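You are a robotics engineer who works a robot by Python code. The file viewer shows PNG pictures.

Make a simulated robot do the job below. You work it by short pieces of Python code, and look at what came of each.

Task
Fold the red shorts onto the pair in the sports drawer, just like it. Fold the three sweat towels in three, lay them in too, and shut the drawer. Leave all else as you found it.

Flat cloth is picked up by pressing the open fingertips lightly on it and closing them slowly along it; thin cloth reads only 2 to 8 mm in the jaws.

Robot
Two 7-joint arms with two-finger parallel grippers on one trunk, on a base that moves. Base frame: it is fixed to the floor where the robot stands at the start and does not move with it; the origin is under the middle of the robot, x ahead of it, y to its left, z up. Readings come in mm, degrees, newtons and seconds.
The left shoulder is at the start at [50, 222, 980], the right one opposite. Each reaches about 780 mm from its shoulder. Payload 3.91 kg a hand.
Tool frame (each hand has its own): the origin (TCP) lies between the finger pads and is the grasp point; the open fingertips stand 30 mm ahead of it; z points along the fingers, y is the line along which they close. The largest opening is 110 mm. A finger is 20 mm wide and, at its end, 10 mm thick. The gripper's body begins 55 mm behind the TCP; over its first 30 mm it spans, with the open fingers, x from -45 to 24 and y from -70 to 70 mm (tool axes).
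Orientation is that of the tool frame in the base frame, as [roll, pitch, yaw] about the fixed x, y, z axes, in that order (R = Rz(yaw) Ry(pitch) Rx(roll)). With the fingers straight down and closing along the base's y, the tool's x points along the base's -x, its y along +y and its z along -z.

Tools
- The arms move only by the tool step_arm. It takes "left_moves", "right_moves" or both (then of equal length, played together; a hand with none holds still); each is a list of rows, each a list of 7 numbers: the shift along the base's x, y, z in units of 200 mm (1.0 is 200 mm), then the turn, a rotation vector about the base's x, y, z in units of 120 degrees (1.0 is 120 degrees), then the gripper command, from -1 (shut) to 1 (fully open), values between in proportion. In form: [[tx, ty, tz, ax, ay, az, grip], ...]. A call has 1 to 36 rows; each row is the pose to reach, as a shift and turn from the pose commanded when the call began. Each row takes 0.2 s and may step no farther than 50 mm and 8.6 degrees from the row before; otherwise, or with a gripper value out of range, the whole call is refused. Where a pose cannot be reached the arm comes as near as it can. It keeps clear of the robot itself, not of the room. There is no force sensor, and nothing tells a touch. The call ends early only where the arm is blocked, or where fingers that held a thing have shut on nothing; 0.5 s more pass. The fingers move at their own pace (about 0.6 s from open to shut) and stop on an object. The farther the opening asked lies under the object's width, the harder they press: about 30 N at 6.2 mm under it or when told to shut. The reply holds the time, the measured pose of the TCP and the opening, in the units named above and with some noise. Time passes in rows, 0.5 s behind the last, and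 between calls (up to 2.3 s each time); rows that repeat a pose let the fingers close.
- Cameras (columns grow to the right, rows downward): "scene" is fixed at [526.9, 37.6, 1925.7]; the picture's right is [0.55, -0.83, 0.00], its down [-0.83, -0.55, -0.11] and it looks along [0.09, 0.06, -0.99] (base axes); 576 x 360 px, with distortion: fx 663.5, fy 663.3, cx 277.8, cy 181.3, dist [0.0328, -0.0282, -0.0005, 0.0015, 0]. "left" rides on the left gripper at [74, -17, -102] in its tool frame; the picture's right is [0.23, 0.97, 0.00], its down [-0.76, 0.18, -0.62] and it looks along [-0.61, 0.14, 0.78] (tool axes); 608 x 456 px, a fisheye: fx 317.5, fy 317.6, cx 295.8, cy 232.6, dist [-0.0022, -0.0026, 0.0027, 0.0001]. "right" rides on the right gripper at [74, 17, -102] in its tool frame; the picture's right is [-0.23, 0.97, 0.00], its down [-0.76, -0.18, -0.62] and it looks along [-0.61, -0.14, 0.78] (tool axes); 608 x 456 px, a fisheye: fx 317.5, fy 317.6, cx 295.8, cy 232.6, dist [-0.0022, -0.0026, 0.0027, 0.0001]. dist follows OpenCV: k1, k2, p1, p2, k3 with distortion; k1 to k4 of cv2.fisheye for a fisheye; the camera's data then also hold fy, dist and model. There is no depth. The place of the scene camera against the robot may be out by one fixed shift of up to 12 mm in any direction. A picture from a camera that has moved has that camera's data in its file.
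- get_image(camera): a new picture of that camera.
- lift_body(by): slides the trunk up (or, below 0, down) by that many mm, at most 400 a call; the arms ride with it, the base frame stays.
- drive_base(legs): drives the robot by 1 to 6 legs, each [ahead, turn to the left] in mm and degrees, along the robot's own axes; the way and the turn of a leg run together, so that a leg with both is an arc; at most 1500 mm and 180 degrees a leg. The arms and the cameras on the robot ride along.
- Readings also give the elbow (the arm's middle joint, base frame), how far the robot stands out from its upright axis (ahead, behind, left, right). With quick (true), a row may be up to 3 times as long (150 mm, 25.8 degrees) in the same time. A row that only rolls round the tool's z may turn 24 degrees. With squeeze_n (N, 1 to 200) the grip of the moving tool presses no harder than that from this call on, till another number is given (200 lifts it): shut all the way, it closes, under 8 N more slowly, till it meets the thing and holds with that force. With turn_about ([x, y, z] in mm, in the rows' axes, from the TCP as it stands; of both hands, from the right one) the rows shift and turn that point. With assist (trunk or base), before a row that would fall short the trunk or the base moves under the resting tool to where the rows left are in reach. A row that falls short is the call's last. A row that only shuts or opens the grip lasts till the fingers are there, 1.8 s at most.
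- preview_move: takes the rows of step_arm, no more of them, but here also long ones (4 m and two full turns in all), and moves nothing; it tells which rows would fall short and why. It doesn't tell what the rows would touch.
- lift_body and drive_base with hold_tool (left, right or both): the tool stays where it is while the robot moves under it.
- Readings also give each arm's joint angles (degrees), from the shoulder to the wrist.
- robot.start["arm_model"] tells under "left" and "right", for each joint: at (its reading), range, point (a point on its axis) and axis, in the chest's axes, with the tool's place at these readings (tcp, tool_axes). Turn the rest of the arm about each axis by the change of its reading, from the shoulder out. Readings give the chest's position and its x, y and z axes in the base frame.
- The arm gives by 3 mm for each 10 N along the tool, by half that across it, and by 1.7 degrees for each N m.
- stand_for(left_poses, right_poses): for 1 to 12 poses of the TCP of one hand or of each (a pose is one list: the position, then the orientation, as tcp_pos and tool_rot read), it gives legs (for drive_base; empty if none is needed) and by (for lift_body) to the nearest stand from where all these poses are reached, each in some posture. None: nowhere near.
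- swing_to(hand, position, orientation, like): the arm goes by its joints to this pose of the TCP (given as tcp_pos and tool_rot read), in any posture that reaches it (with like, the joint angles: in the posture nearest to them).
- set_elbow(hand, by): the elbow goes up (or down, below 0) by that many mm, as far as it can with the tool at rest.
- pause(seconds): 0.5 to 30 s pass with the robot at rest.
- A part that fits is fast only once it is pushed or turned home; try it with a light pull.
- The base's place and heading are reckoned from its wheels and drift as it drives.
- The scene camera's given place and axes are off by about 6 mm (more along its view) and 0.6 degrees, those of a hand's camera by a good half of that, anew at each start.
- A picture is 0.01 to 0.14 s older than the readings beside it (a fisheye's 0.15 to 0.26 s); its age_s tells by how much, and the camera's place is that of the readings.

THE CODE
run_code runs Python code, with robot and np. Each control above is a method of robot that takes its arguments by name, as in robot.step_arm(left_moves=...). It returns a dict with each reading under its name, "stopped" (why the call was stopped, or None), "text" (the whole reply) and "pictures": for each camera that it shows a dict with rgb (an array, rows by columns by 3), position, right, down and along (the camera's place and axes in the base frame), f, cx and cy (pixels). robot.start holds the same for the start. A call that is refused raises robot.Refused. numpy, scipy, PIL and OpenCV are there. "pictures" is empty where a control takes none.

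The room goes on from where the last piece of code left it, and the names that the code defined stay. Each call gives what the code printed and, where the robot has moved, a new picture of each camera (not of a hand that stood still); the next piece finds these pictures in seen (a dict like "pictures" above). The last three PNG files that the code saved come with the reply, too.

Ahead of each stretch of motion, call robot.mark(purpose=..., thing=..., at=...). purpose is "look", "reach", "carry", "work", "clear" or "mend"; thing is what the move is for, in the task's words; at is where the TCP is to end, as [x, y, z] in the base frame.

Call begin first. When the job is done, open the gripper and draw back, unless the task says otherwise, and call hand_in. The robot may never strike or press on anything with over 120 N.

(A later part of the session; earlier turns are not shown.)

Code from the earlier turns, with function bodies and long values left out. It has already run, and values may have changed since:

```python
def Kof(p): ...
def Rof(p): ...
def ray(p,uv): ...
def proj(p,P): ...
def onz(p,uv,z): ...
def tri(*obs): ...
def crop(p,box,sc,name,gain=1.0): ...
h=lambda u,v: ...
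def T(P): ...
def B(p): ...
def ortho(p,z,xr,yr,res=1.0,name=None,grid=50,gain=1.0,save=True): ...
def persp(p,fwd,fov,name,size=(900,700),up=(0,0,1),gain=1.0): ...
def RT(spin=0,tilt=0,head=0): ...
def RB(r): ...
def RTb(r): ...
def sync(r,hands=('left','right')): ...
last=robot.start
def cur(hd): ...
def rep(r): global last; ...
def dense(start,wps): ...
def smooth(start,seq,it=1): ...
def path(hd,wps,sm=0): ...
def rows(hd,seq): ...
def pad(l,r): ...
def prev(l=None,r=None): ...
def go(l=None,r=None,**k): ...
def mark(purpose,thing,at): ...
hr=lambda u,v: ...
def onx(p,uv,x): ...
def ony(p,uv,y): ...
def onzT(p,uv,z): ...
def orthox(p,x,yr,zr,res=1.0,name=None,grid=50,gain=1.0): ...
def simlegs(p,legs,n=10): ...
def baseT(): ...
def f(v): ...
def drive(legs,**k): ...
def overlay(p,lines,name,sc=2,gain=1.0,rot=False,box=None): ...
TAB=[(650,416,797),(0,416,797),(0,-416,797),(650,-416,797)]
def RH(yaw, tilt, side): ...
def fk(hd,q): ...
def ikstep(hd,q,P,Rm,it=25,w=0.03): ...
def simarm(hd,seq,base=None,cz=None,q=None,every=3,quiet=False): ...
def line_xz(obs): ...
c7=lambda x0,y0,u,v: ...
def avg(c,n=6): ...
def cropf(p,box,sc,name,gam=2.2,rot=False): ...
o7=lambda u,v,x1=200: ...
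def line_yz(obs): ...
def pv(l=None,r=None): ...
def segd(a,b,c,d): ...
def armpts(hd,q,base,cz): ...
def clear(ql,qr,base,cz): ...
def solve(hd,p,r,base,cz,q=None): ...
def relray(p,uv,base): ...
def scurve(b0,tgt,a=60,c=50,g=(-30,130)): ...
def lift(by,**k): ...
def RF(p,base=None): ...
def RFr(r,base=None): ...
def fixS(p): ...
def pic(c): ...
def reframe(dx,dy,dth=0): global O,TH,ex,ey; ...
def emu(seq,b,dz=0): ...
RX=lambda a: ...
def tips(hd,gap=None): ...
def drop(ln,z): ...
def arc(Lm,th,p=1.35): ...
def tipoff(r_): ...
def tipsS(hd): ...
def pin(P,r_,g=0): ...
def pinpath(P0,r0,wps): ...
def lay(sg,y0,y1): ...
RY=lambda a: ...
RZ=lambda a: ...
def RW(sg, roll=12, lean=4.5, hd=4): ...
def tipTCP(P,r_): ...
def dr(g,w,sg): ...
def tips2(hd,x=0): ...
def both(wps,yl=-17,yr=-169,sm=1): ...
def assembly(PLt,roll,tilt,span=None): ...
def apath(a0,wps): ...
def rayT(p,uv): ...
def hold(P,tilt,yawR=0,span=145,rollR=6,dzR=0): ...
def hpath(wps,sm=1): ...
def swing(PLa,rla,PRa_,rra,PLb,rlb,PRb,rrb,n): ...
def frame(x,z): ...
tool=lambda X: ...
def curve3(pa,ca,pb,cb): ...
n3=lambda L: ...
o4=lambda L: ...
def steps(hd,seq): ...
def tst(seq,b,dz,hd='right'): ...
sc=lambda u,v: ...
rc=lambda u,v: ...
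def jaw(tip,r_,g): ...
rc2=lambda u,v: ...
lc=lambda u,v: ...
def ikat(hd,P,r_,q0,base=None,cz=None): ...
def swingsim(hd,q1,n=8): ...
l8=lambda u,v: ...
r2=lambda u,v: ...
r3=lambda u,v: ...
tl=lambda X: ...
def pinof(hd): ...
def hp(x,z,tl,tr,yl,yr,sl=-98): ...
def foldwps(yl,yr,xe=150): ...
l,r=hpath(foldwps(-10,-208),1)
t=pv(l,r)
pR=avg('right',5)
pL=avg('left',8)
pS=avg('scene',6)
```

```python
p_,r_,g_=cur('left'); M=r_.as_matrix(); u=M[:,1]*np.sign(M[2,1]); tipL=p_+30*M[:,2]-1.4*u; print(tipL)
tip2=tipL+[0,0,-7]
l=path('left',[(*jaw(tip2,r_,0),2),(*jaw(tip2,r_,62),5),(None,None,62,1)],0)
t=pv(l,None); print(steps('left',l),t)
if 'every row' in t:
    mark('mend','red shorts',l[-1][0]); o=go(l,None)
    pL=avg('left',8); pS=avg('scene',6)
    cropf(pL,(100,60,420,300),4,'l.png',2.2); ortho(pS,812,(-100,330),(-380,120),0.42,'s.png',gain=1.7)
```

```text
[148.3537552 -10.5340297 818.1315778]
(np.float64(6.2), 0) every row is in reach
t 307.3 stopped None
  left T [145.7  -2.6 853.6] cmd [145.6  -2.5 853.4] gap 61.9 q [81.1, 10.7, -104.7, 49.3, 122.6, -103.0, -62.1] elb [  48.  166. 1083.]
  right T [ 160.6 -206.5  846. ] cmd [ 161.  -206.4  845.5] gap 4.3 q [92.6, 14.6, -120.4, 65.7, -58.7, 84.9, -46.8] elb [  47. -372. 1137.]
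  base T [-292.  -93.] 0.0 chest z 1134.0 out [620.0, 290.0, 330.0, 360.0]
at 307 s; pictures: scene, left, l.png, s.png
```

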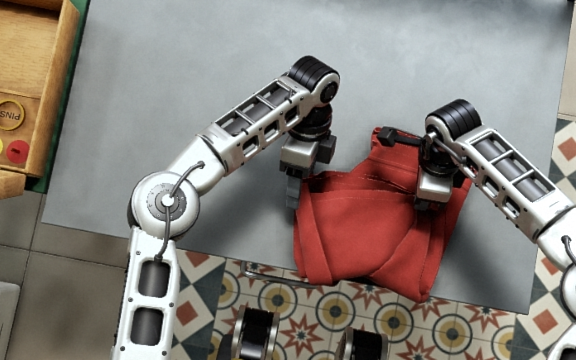

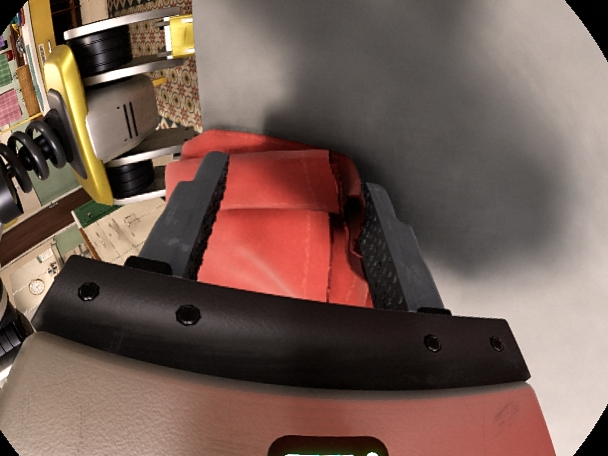

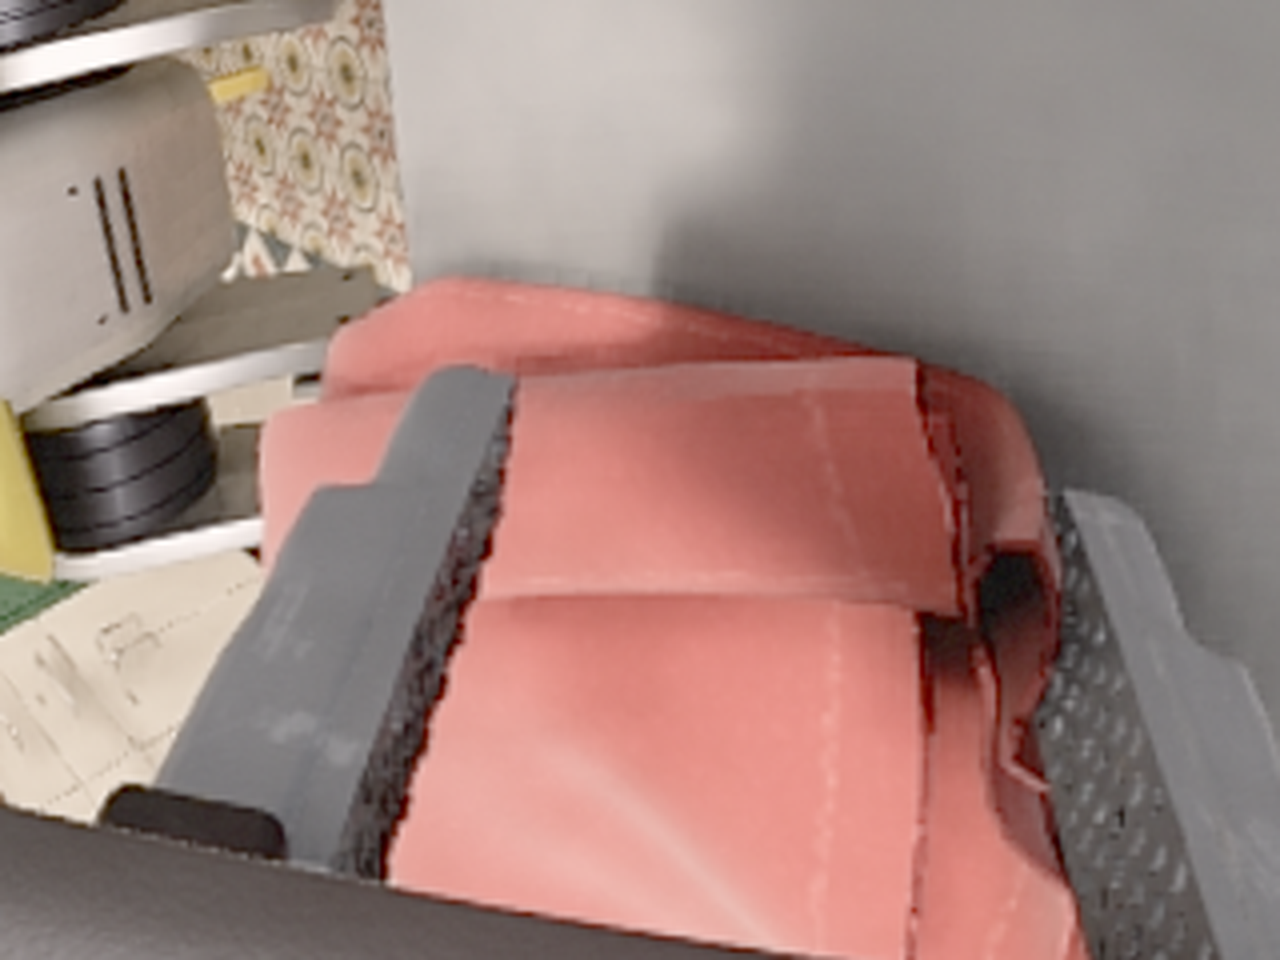

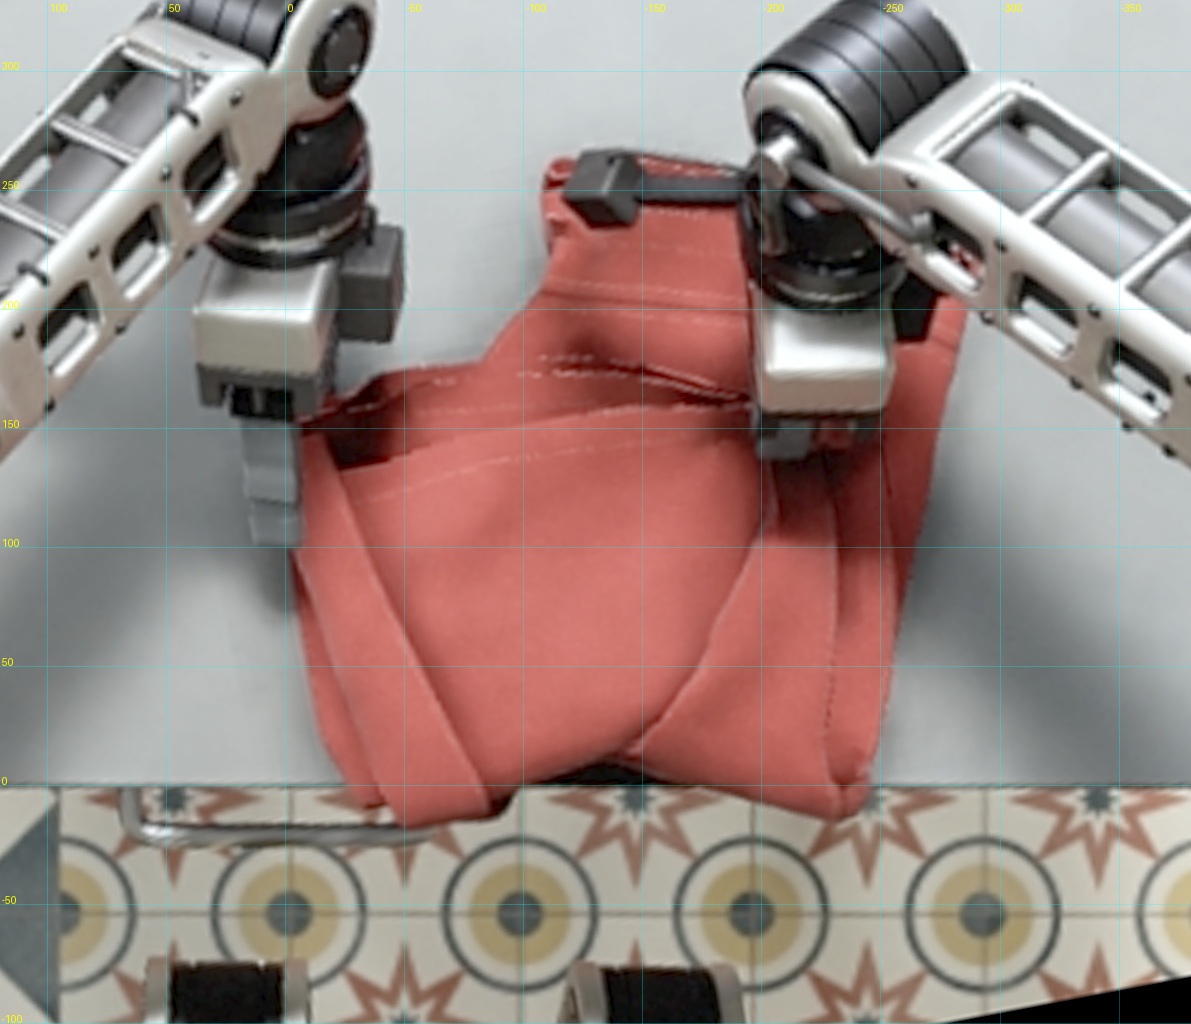

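```python
pL=avg('left',12); pS=avg('scene',12); pR=avg('right',6)
cropf(pS,(280,150,380,250),11,'s.png',2.0); cropf(pL,(290,130,400,310),7,'l.png',2.8)
l4=lambda u,v:(100+u/4-.38,60+v/4-.38)
def sT(x,y,z=812): return tuple(proj(pS,B(np.array([[x,y,z]],float)))[0])
edge=[sT(150,-12),sT(133,-20),sT(100,-36),sT(50,-58),sT(0,-84)]
print('flap edge',[(T(X).round(0).tolist(),e) for X,e in curve3(pL,[l4(*u) for u in[(955,612),(900,605),(700,594),(500,597)]],pS,edge)])
hem=[sT(133,-20),sT(140,-50),sT(150,-90),sT(158,-140)]
print('main hem',[(T(X).round(0).tolist(),e) for X,e in curve3(pL,[l4(*u) for u in[(920,620),(920,750),(915,900)]],pS,hem)])
cre=[sT(140,5),sT(100,-2),sT(50,-20),sT(0,-38)]
print('crease',[(T(X).round(0).tolist(),e) for X,e in curve3(pL,[l4(*u) for u in[(915,358),(700,362),(520,378)]],pS,cre)])
print('top corner',[onzT(pL,l4(*u),z)[0].round(0).tolist() for u in[(1015,555),(1010,410)] for z in(805,815,825)])
```

```text
flap edge [([149.0, -12.0, 826.0], 0.2), ([141.0, -15.0, 826.0], 0.0), ([107.0, -32.0, 827.0], 0.0), ([68.0, -48.0, 835.0], 0.0)]
main hem [([135.0, -28.0, 812.0], 0.2), ([140.0, -49.0, 815.0], 0.1), ([146.0, -74.0, 819.0], 0.1)]
crease [([120.0, 1.0, 799.0], 0.1), ([95.0, -4.0, 814.0], 0.1), ([60.0, -16.0, 821.0], 0.0)]
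top corner [[144.0, -17.0, 805.0], [149.0, -9.0, 815.0], [155.0, -1.0, 825.0], [140.0, 3.0, 805.0], [146.0, 10.0, 815.0], [151.0, 16.0, 825.0]]
at 307 s; pictures: s.png, l.png
```

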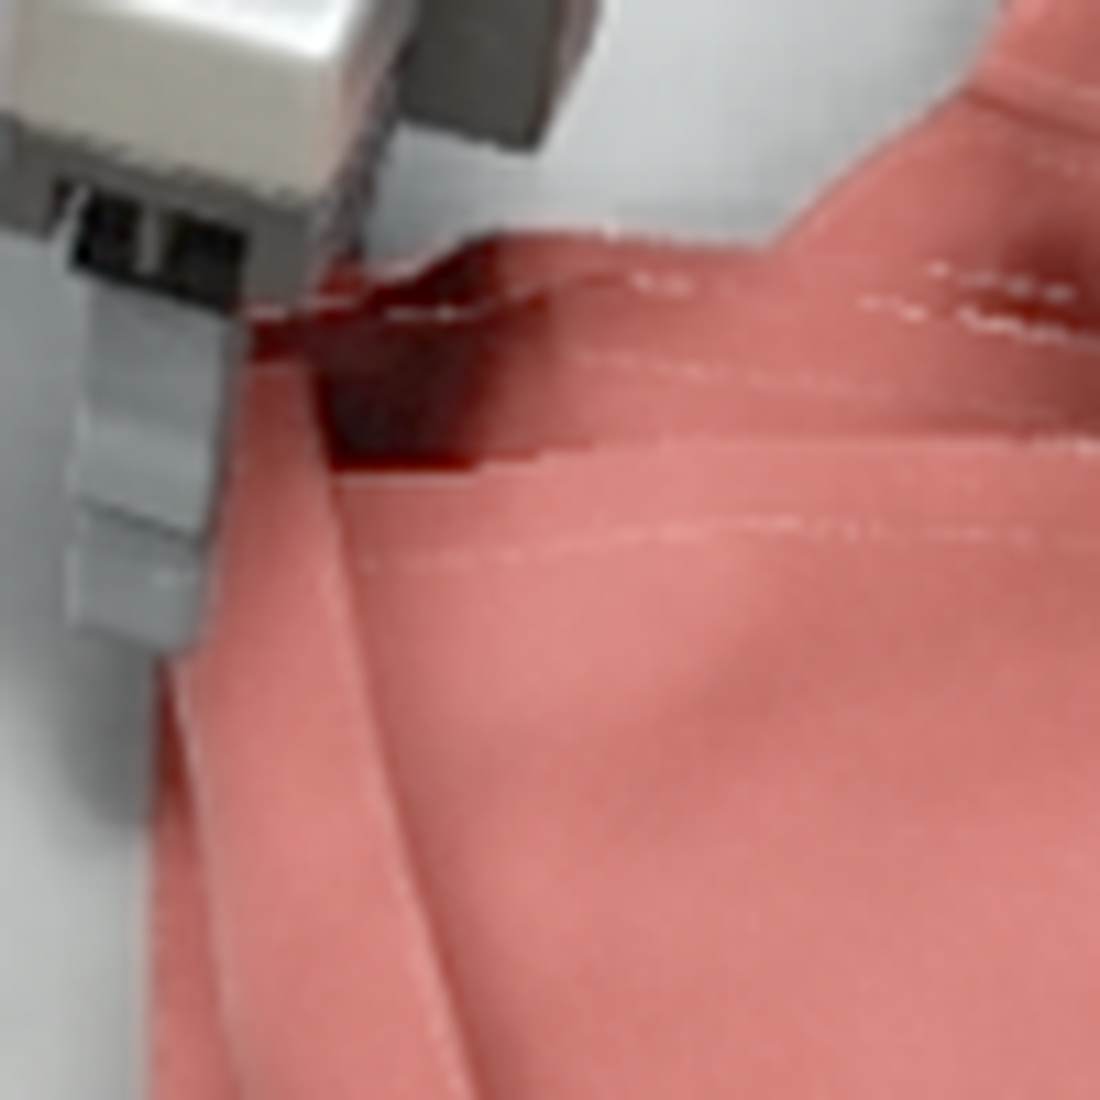

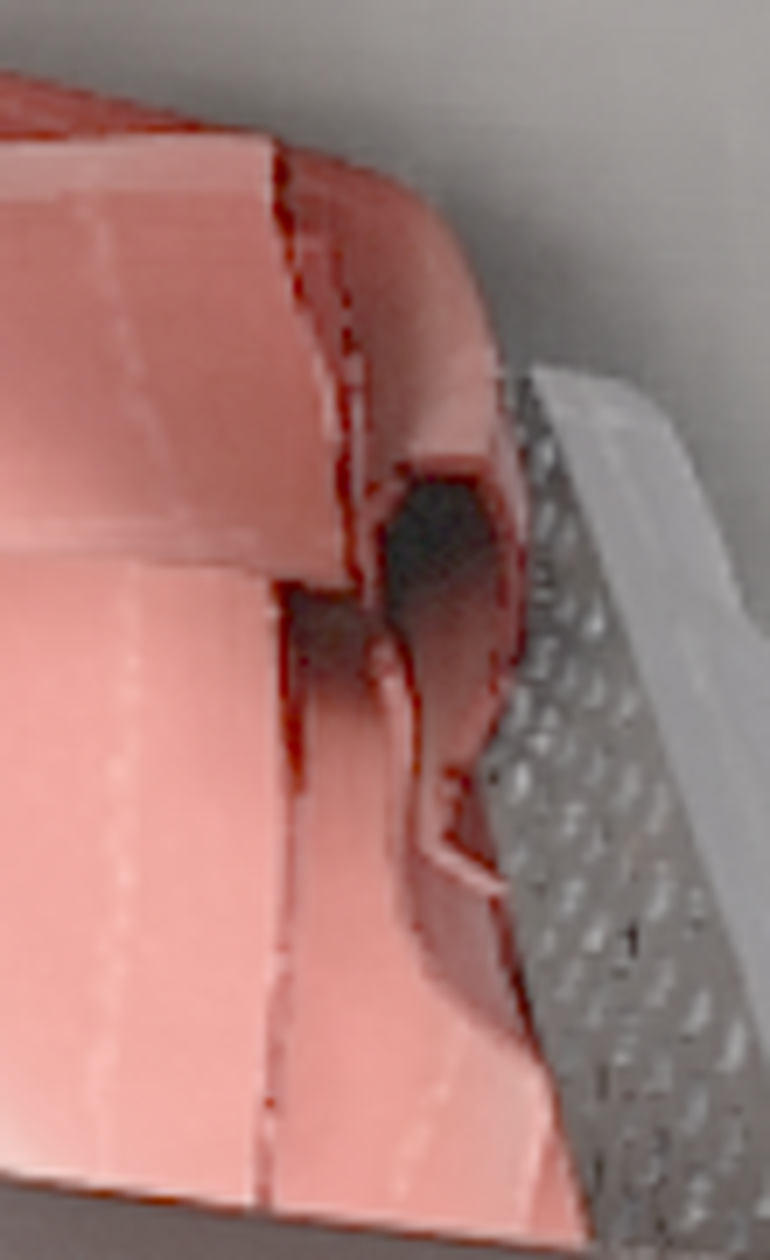

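```python
rS=RT(-94,-40,0); g=56
l=path('left',[(*jaw((166,-12,834),rS,g),2),(*jaw((132,-48,838),rS,g),3),(*jaw((120,-48,820.5),rS,g),2),(*jaw((120,-10,821),rS,g),3),(*jaw((118,34,822),rS,g),3),(*jaw((150,30,845),rS,g),2)],0)
t=pv(l,None); print(steps('left',l),t)
if 'every row' in t:
    mark('mend','red shorts',l[-1][0]); o=go(l,None)
    pL=avg('left',8); pS=avg('scene',6)
    cropf(pL,(100,60,420,300),4,'l.png',2.2); ortho(pS,812,(-100,330),(-380,120),0.42,'s.png',gain=1.7)
```

```text
(np.float64(19.8), np.float64(4.2)) every row is in reach
t 310.6 stopped None
  left T [147.4  32.3 886.6] cmd [147.9  32.  885.9] gap 55.8 q [86.4, 16.6, -105.9, 57.3, 122.0, -105.0, -54.0] elb [  45.  197. 1110.]
  right T [ 160.5 -206.6  846. ] cmd [ 161.  -206.4  845.5] gap 4.3 q [93.6, 14.2, -122.0, 65.8, -57.2, 84.2, -47.3] elb [  48. -370. 1141.]
  base T [-292.  -93.] 0.0 chest z 1133.1 out [620.0, 290.0, 360.0, 350.0]
at 311 s; pictures: scene, left, l.png, s.png
```

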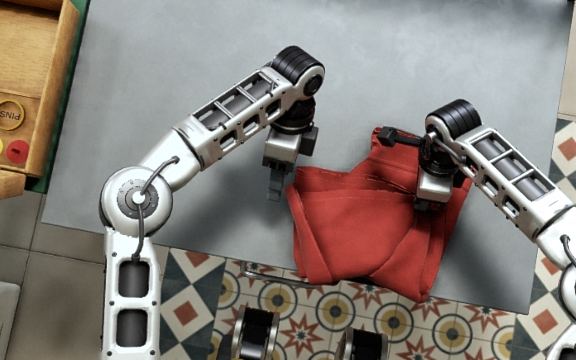

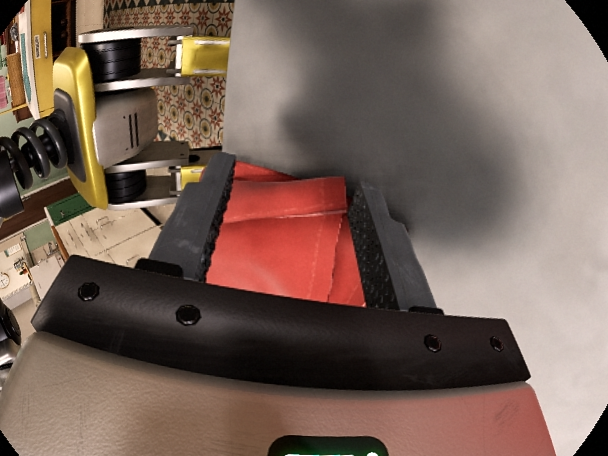

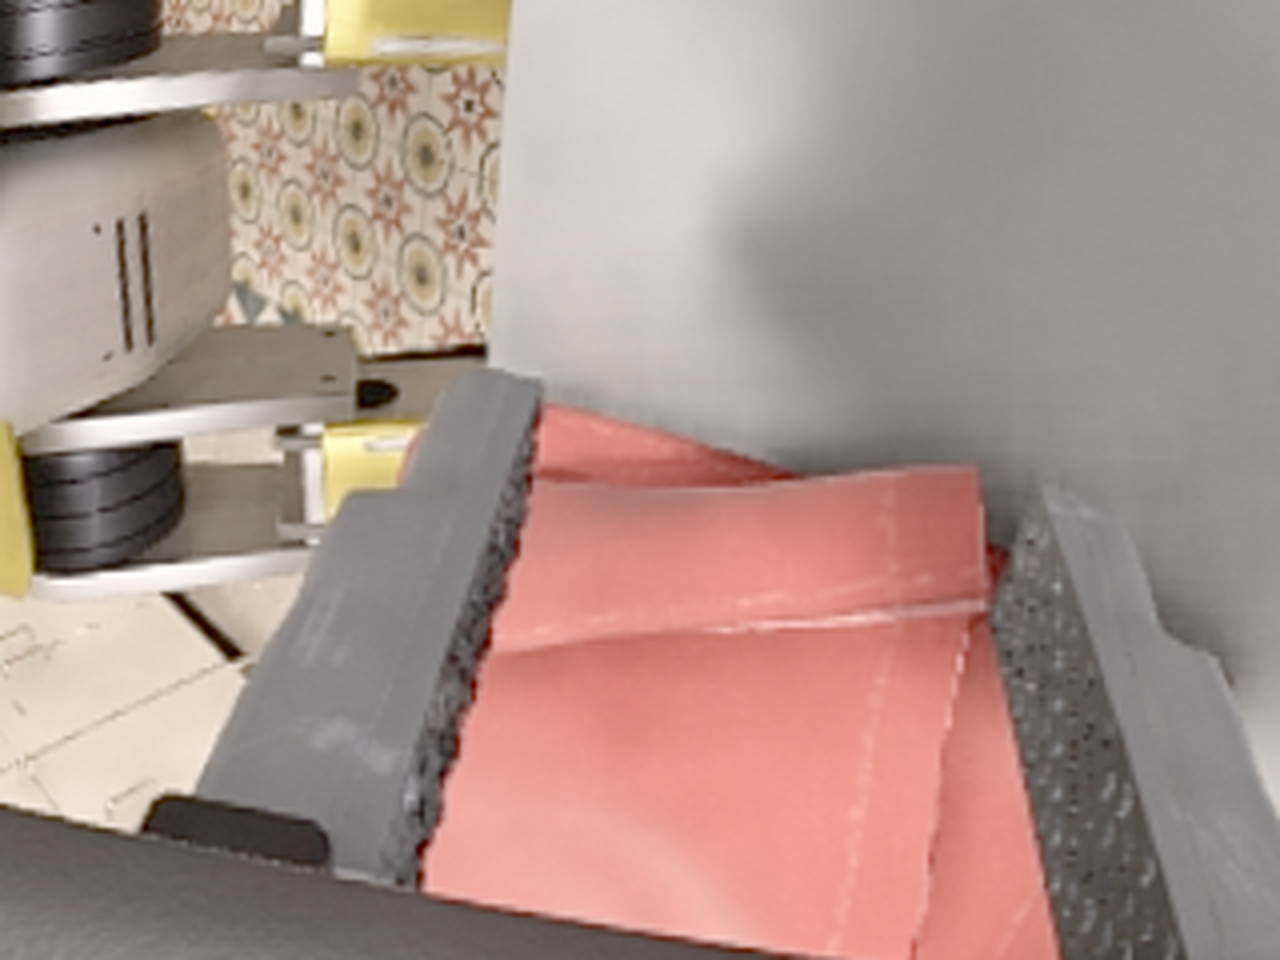

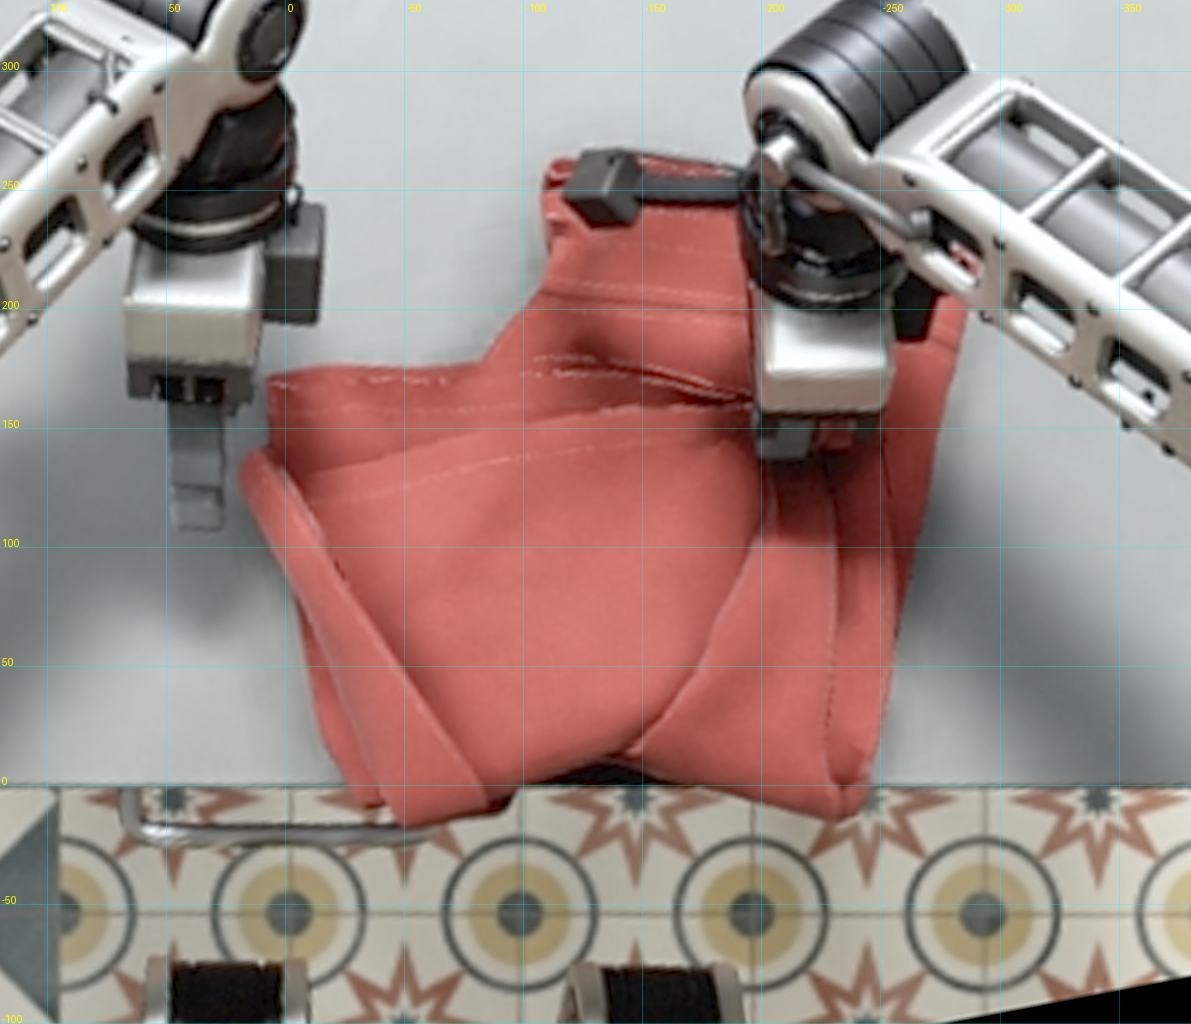

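```python
rS=RT(-92,-34,0)
l=path('left',[(*jaw((188,10,838),rS,56),3),(*jaw((190,-12,807),rS,62),3)],1)
t=pv(l,None); print(steps('left',l),t); simarm('left',l)
if 'every row' in t:
    mark('reach','red shorts',l[-1][0]); o=go(l,None)
    pL=avg('left',10); pS=avg('scene',6); pR=avg('right',4)
    cropf(pL,(170,60,430,310),5,'l.png',2.6); ortho(pS,812,(60,260),(-160,80),0.25,'s.png',gain=1.7)
```

```text
(np.float64(13.5), np.float64(2.1)) every row is in reach
0 [159.  25. 883.] [  86.   15. -104.   55.  119. -105.  -54.] err 0 0 elb [  49.  188. 1106.]
3 [181.   4. 869.] [  83.    9. -100.   46.  113. -104.  -55.] err 0 0 elb [  52.  157. 1092.]
5 [181. -11. 849.] [  80.    6.  -99.   41.  110. -104.  -56.] err 0 0 elb [  50.  138. 1077.]
t 312.2 stopped None
  left T [181.  -11.4 849. ] cmd [181.1 -10.9 849.2] gap 61.9 q [81.8, 4.2, -105.5, 39.4, 116.7, -101.7, -57.6] elb [  50.  133. 1086.]
  right T [ 160.5 -206.5  846.1] cmd [ 161.  -206.4  845.5] gap 4.3 q [93.6, 14.2, -122.0, 65.8, -57.2, 84.2, -47.3] elb [  48. -370. 1141.]
  base T [-292.  -93.] 0.0 chest z 1133.2 out [640.0, 290.0, 300.0, 350.0]
at 312 s; pictures: scene, left, l.png, s.png
```

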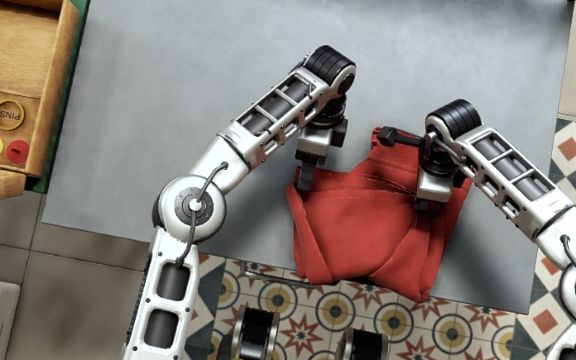

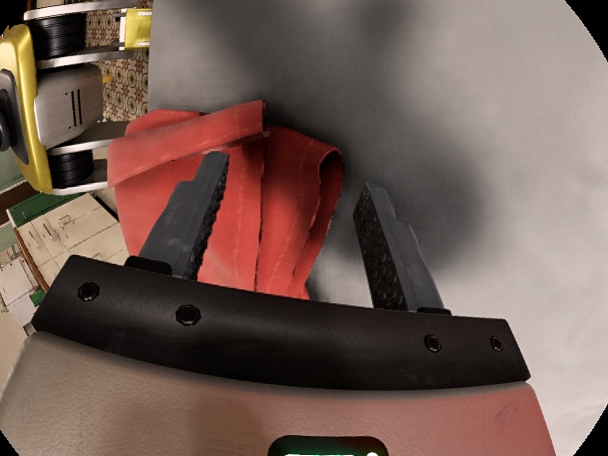

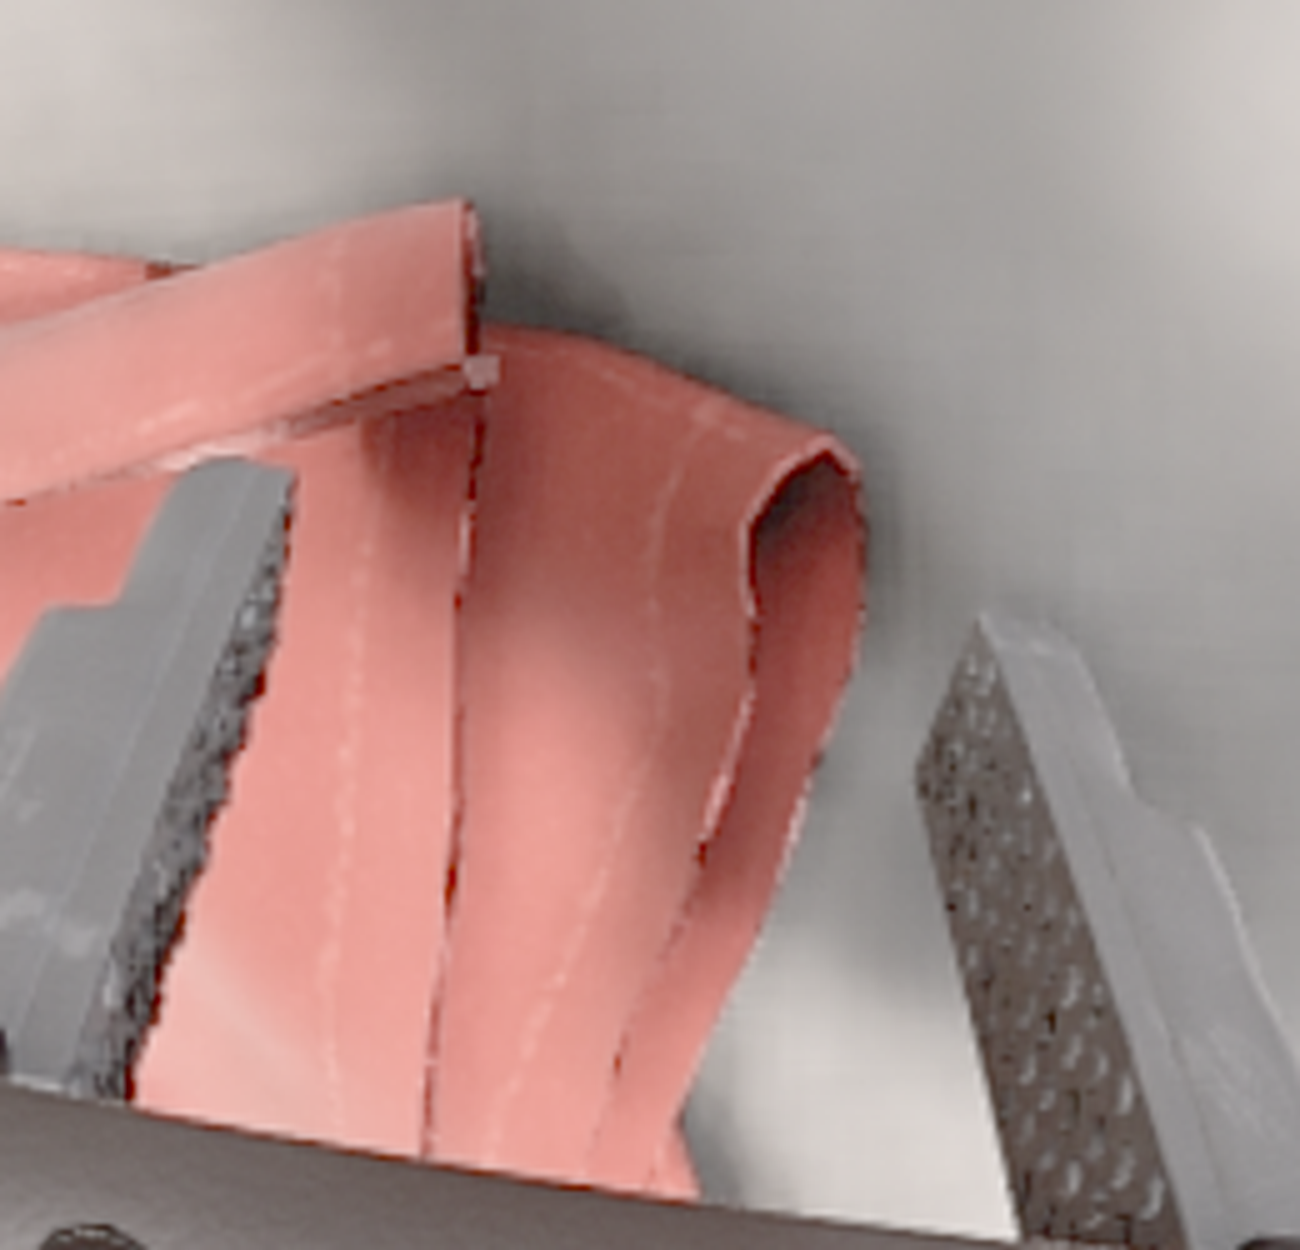

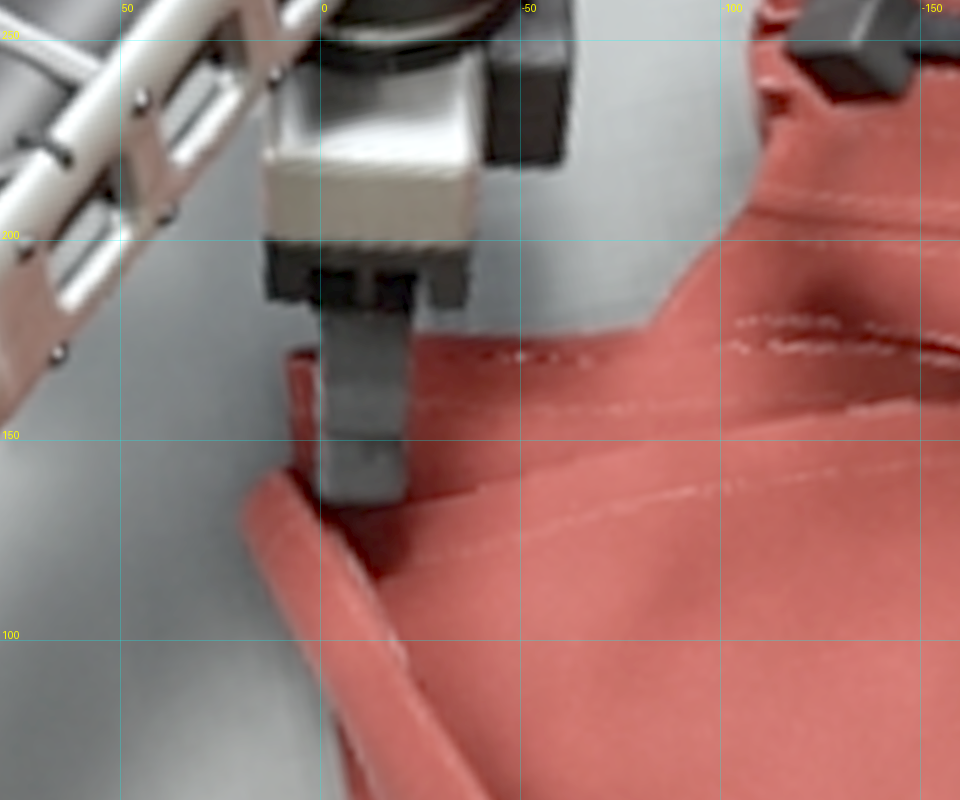

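```python
l5=lambda u,v:(170+u/5-.4,60+v/5-.4)
hemU=[sT(171,9),sT(174,0),sT(176,-22),sT(176,-50),sT(177,-80)]
print('under',[(T(X).round(0).tolist(),e) for X,e in curve3(pL,[l5(*u) for u in[(830,445),(865,520),(850,680),(790,860),(690,1100)]],pS,hemU)])
print([ [onx(pL,l5(*u),x)[0].round(0).tolist() for x in(173,177)] for u in[(865,520),(850,680),(790,860)]])
hem=[sT(130,5),sT(132,-10),sT(138,-40),sT(147,-80)]
print('low hem',[(T(X).round(0).tolist(),e) for X,e in curve3(pL,[l5(*u) for u in[(480,440),(460,600),(450,900),(425,1150)]],pS,hem)])
edge=[sT(142,10),sT(128,0),sT(115,-13),sT(95,-22),sT(50,-52)]
print('flap',[(T(X).round(0).tolist(),e) for X,e in curve3(pL,[l5(*u) for u in[(480,370),(300,425),(160,465),(0,505)]],pS,edge)])
```

```text
under [([173.0, 7.0, 806.0], 0.0), ([176.0, -2.0, 800.0], 0.1), ([178.0, -22.0, 796.0], 0.0), ([178.0, -48.0, 796.0], 0.0), ([178.0, -81.0, 807.0], 0.7)]
[[[173.0, -6.0, 792.0], [177.0, -1.0, 803.0]], [[173.0, -32.0, 780.0], [177.0, -24.0, 792.0]], [[173.0, -60.0, 781.0], [177.0, -51.0, 793.0]]]
low hem [([132.0, -9.0, 807.0], 0.0), ([136.0, -27.0, 811.0], 0.2), ([144.0, -66.0, 814.0], 0.2), ([151.0, -82.0, 832.0], 7.5)]
flap [([124.0, -6.0, 797.0], 0.0), ([118.0, -9.0, 822.0], 0.0), ([116.0, -9.0, 840.0], 0.0), ([116.0, -7.0, 861.0], 0.0)]
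at 312 s; pictures: none, as the robot has not moved
```

```python
rS=RT(-92,-40,0)
l=path('left',[(*jaw((183,-24,807.5),rS,56),2),(*jaw((162,-24,807.5),rS,46),3),(*jaw((155,-26,822),rS,38),2),(*jaw((144,-28,828),rS,32),2)],0)
t=pv(l,None); print(steps('left',l),t)
if 'every row' in t:
    mark('reach','red shorts',l[-1][0]); o=go(l,None)
    pL=avg('left',10); pS=avg('scene',6)
    cropf(pL,(170,60,430,310),5,'l.png',2.6); ortho(pS,812,(60,260),(-160,80),0.25,'s.png',gain=1.7)
```

```text
(np.float64(6.4), np.float64(3.0)) every row is in reach
t 314.5 stopped None
  left T [150.6 -27.5 861.9] cmd [151.  -27.4 861.3] gap 31.7 q [82.6, 5.2, -105.8, 46.0, 121.7, -104.0, -51.7] elb [  51.  138. 1089.]
  right T [ 160.5 -206.6  846.1] cmd [ 161.  -206.4  845.5] gap 4.3 q [93.6, 14.2, -122.0, 65.8, -57.2, 84.2, -47.3] elb [  48. -370. 1141.]
  base T [-292.  -93.] 0.0 chest z 1133.0 out [620.0, 290.0, 300.0, 350.0]
at 315 s; pictures: scene, left, l.png, s.png
```

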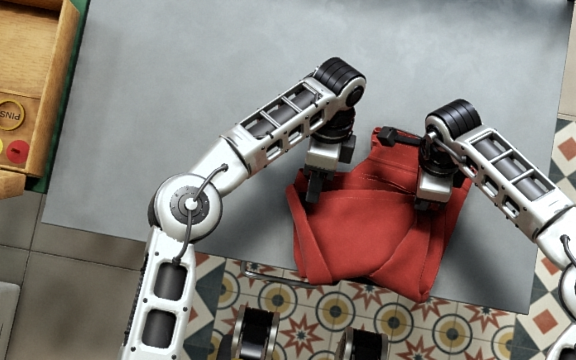

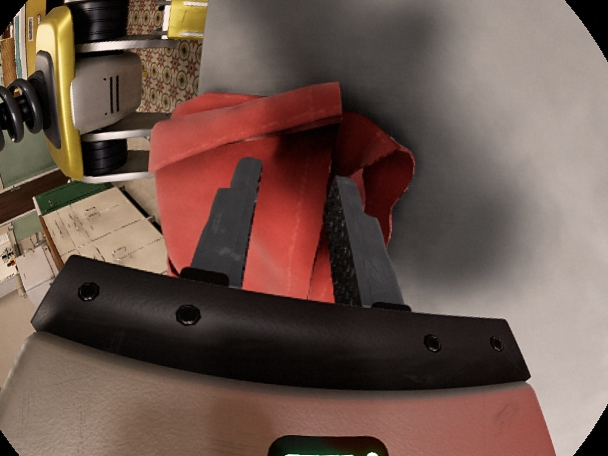

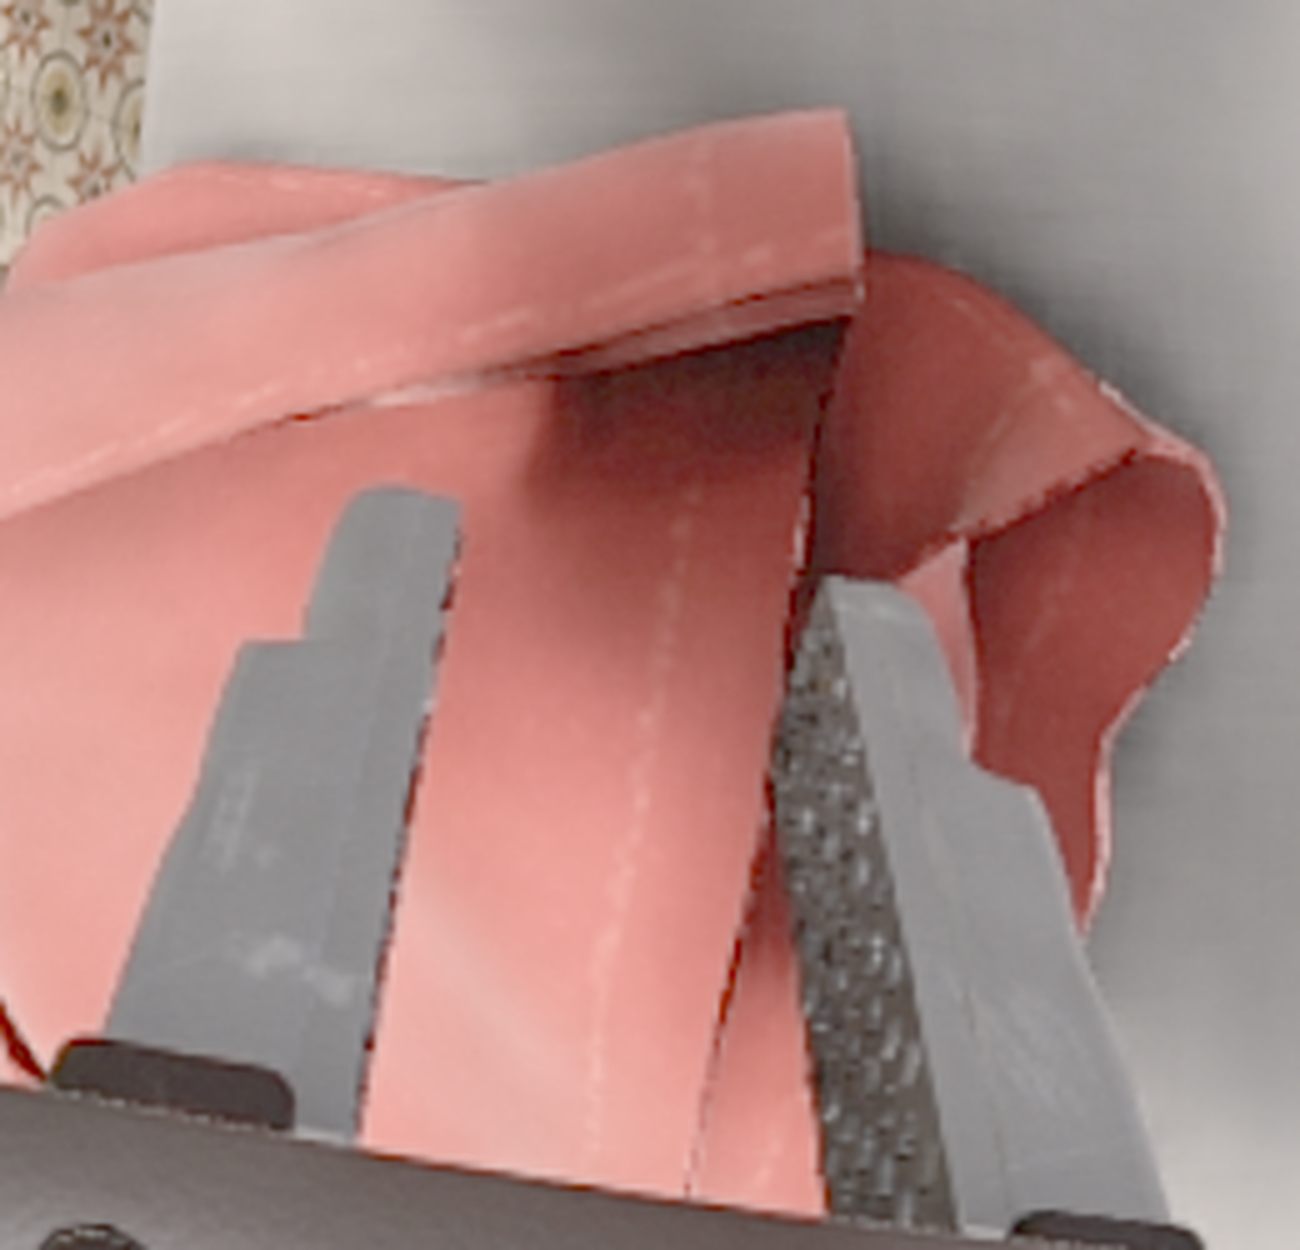

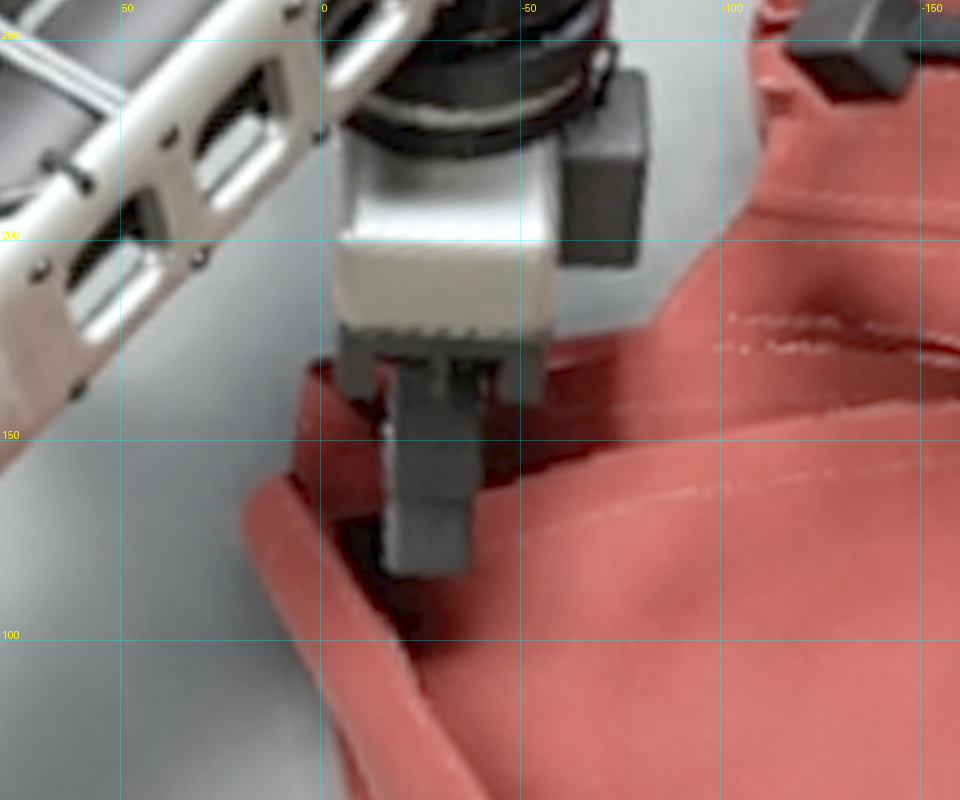

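```python
rV=RT(-90,-4.5,0)
def near(tip,r_,g):
    "TCP for the near finger's inner tip at tip"
    M=r_.as_matrix(); u=M[:,1]*np.sign(M[0,1]); return (np.array(tip,float)-30*M[:,2]+g/2*u,r_,g)
l=path('left',[(*near((116,-36,852),RT(-91,-22,0),54),3),(*near((111,-44,832),rV,76),3),(*near((111,-44,816),rV,76),2),(*near((111,-4,815),rV,76),4),(*near((111,-4,803.5),rV,76),2)],0)
t=pv(l,None); print(steps('left',l),t)
if 'every row' in t:
    mark('reach','red shorts',l[-1][0]); o=go(l,None)
    pL=avg('left',10); pS=avg('scene',6)
    cropf(pL,(120,40,440,310),4,'l.png',2.6); ortho(pS,812,(20,260),(-160,80),0.25,'s.png',gain=1.7)
```

```text
(np.float64(10.0), np.float64(6.0)) every row is in reach
t 317.6 stopped None
  left T [150.8  -4.4 833.7] cmd [151.2  -4.  830.4] gap 75.6 q [91.4, 22.9, -113.2, 89.0, 95.9, -69.2, -25.9] elb [  37.  229. 1133.]
  right T [ 160.  -206.5  846.6] cmd [ 161.  -206.4  845.5] gap 4.3 q [93.5, 14.1, -122.1, 65.7, -57.2, 84.0, -47.3] elb [  48. -370. 1141.]
  base T [-292.  -93.] 0.0 chest z 1134.1 out [590.0, 290.0, 390.0, 350.0]
at 318 s; pictures: scene, left, l.png, s.png
```

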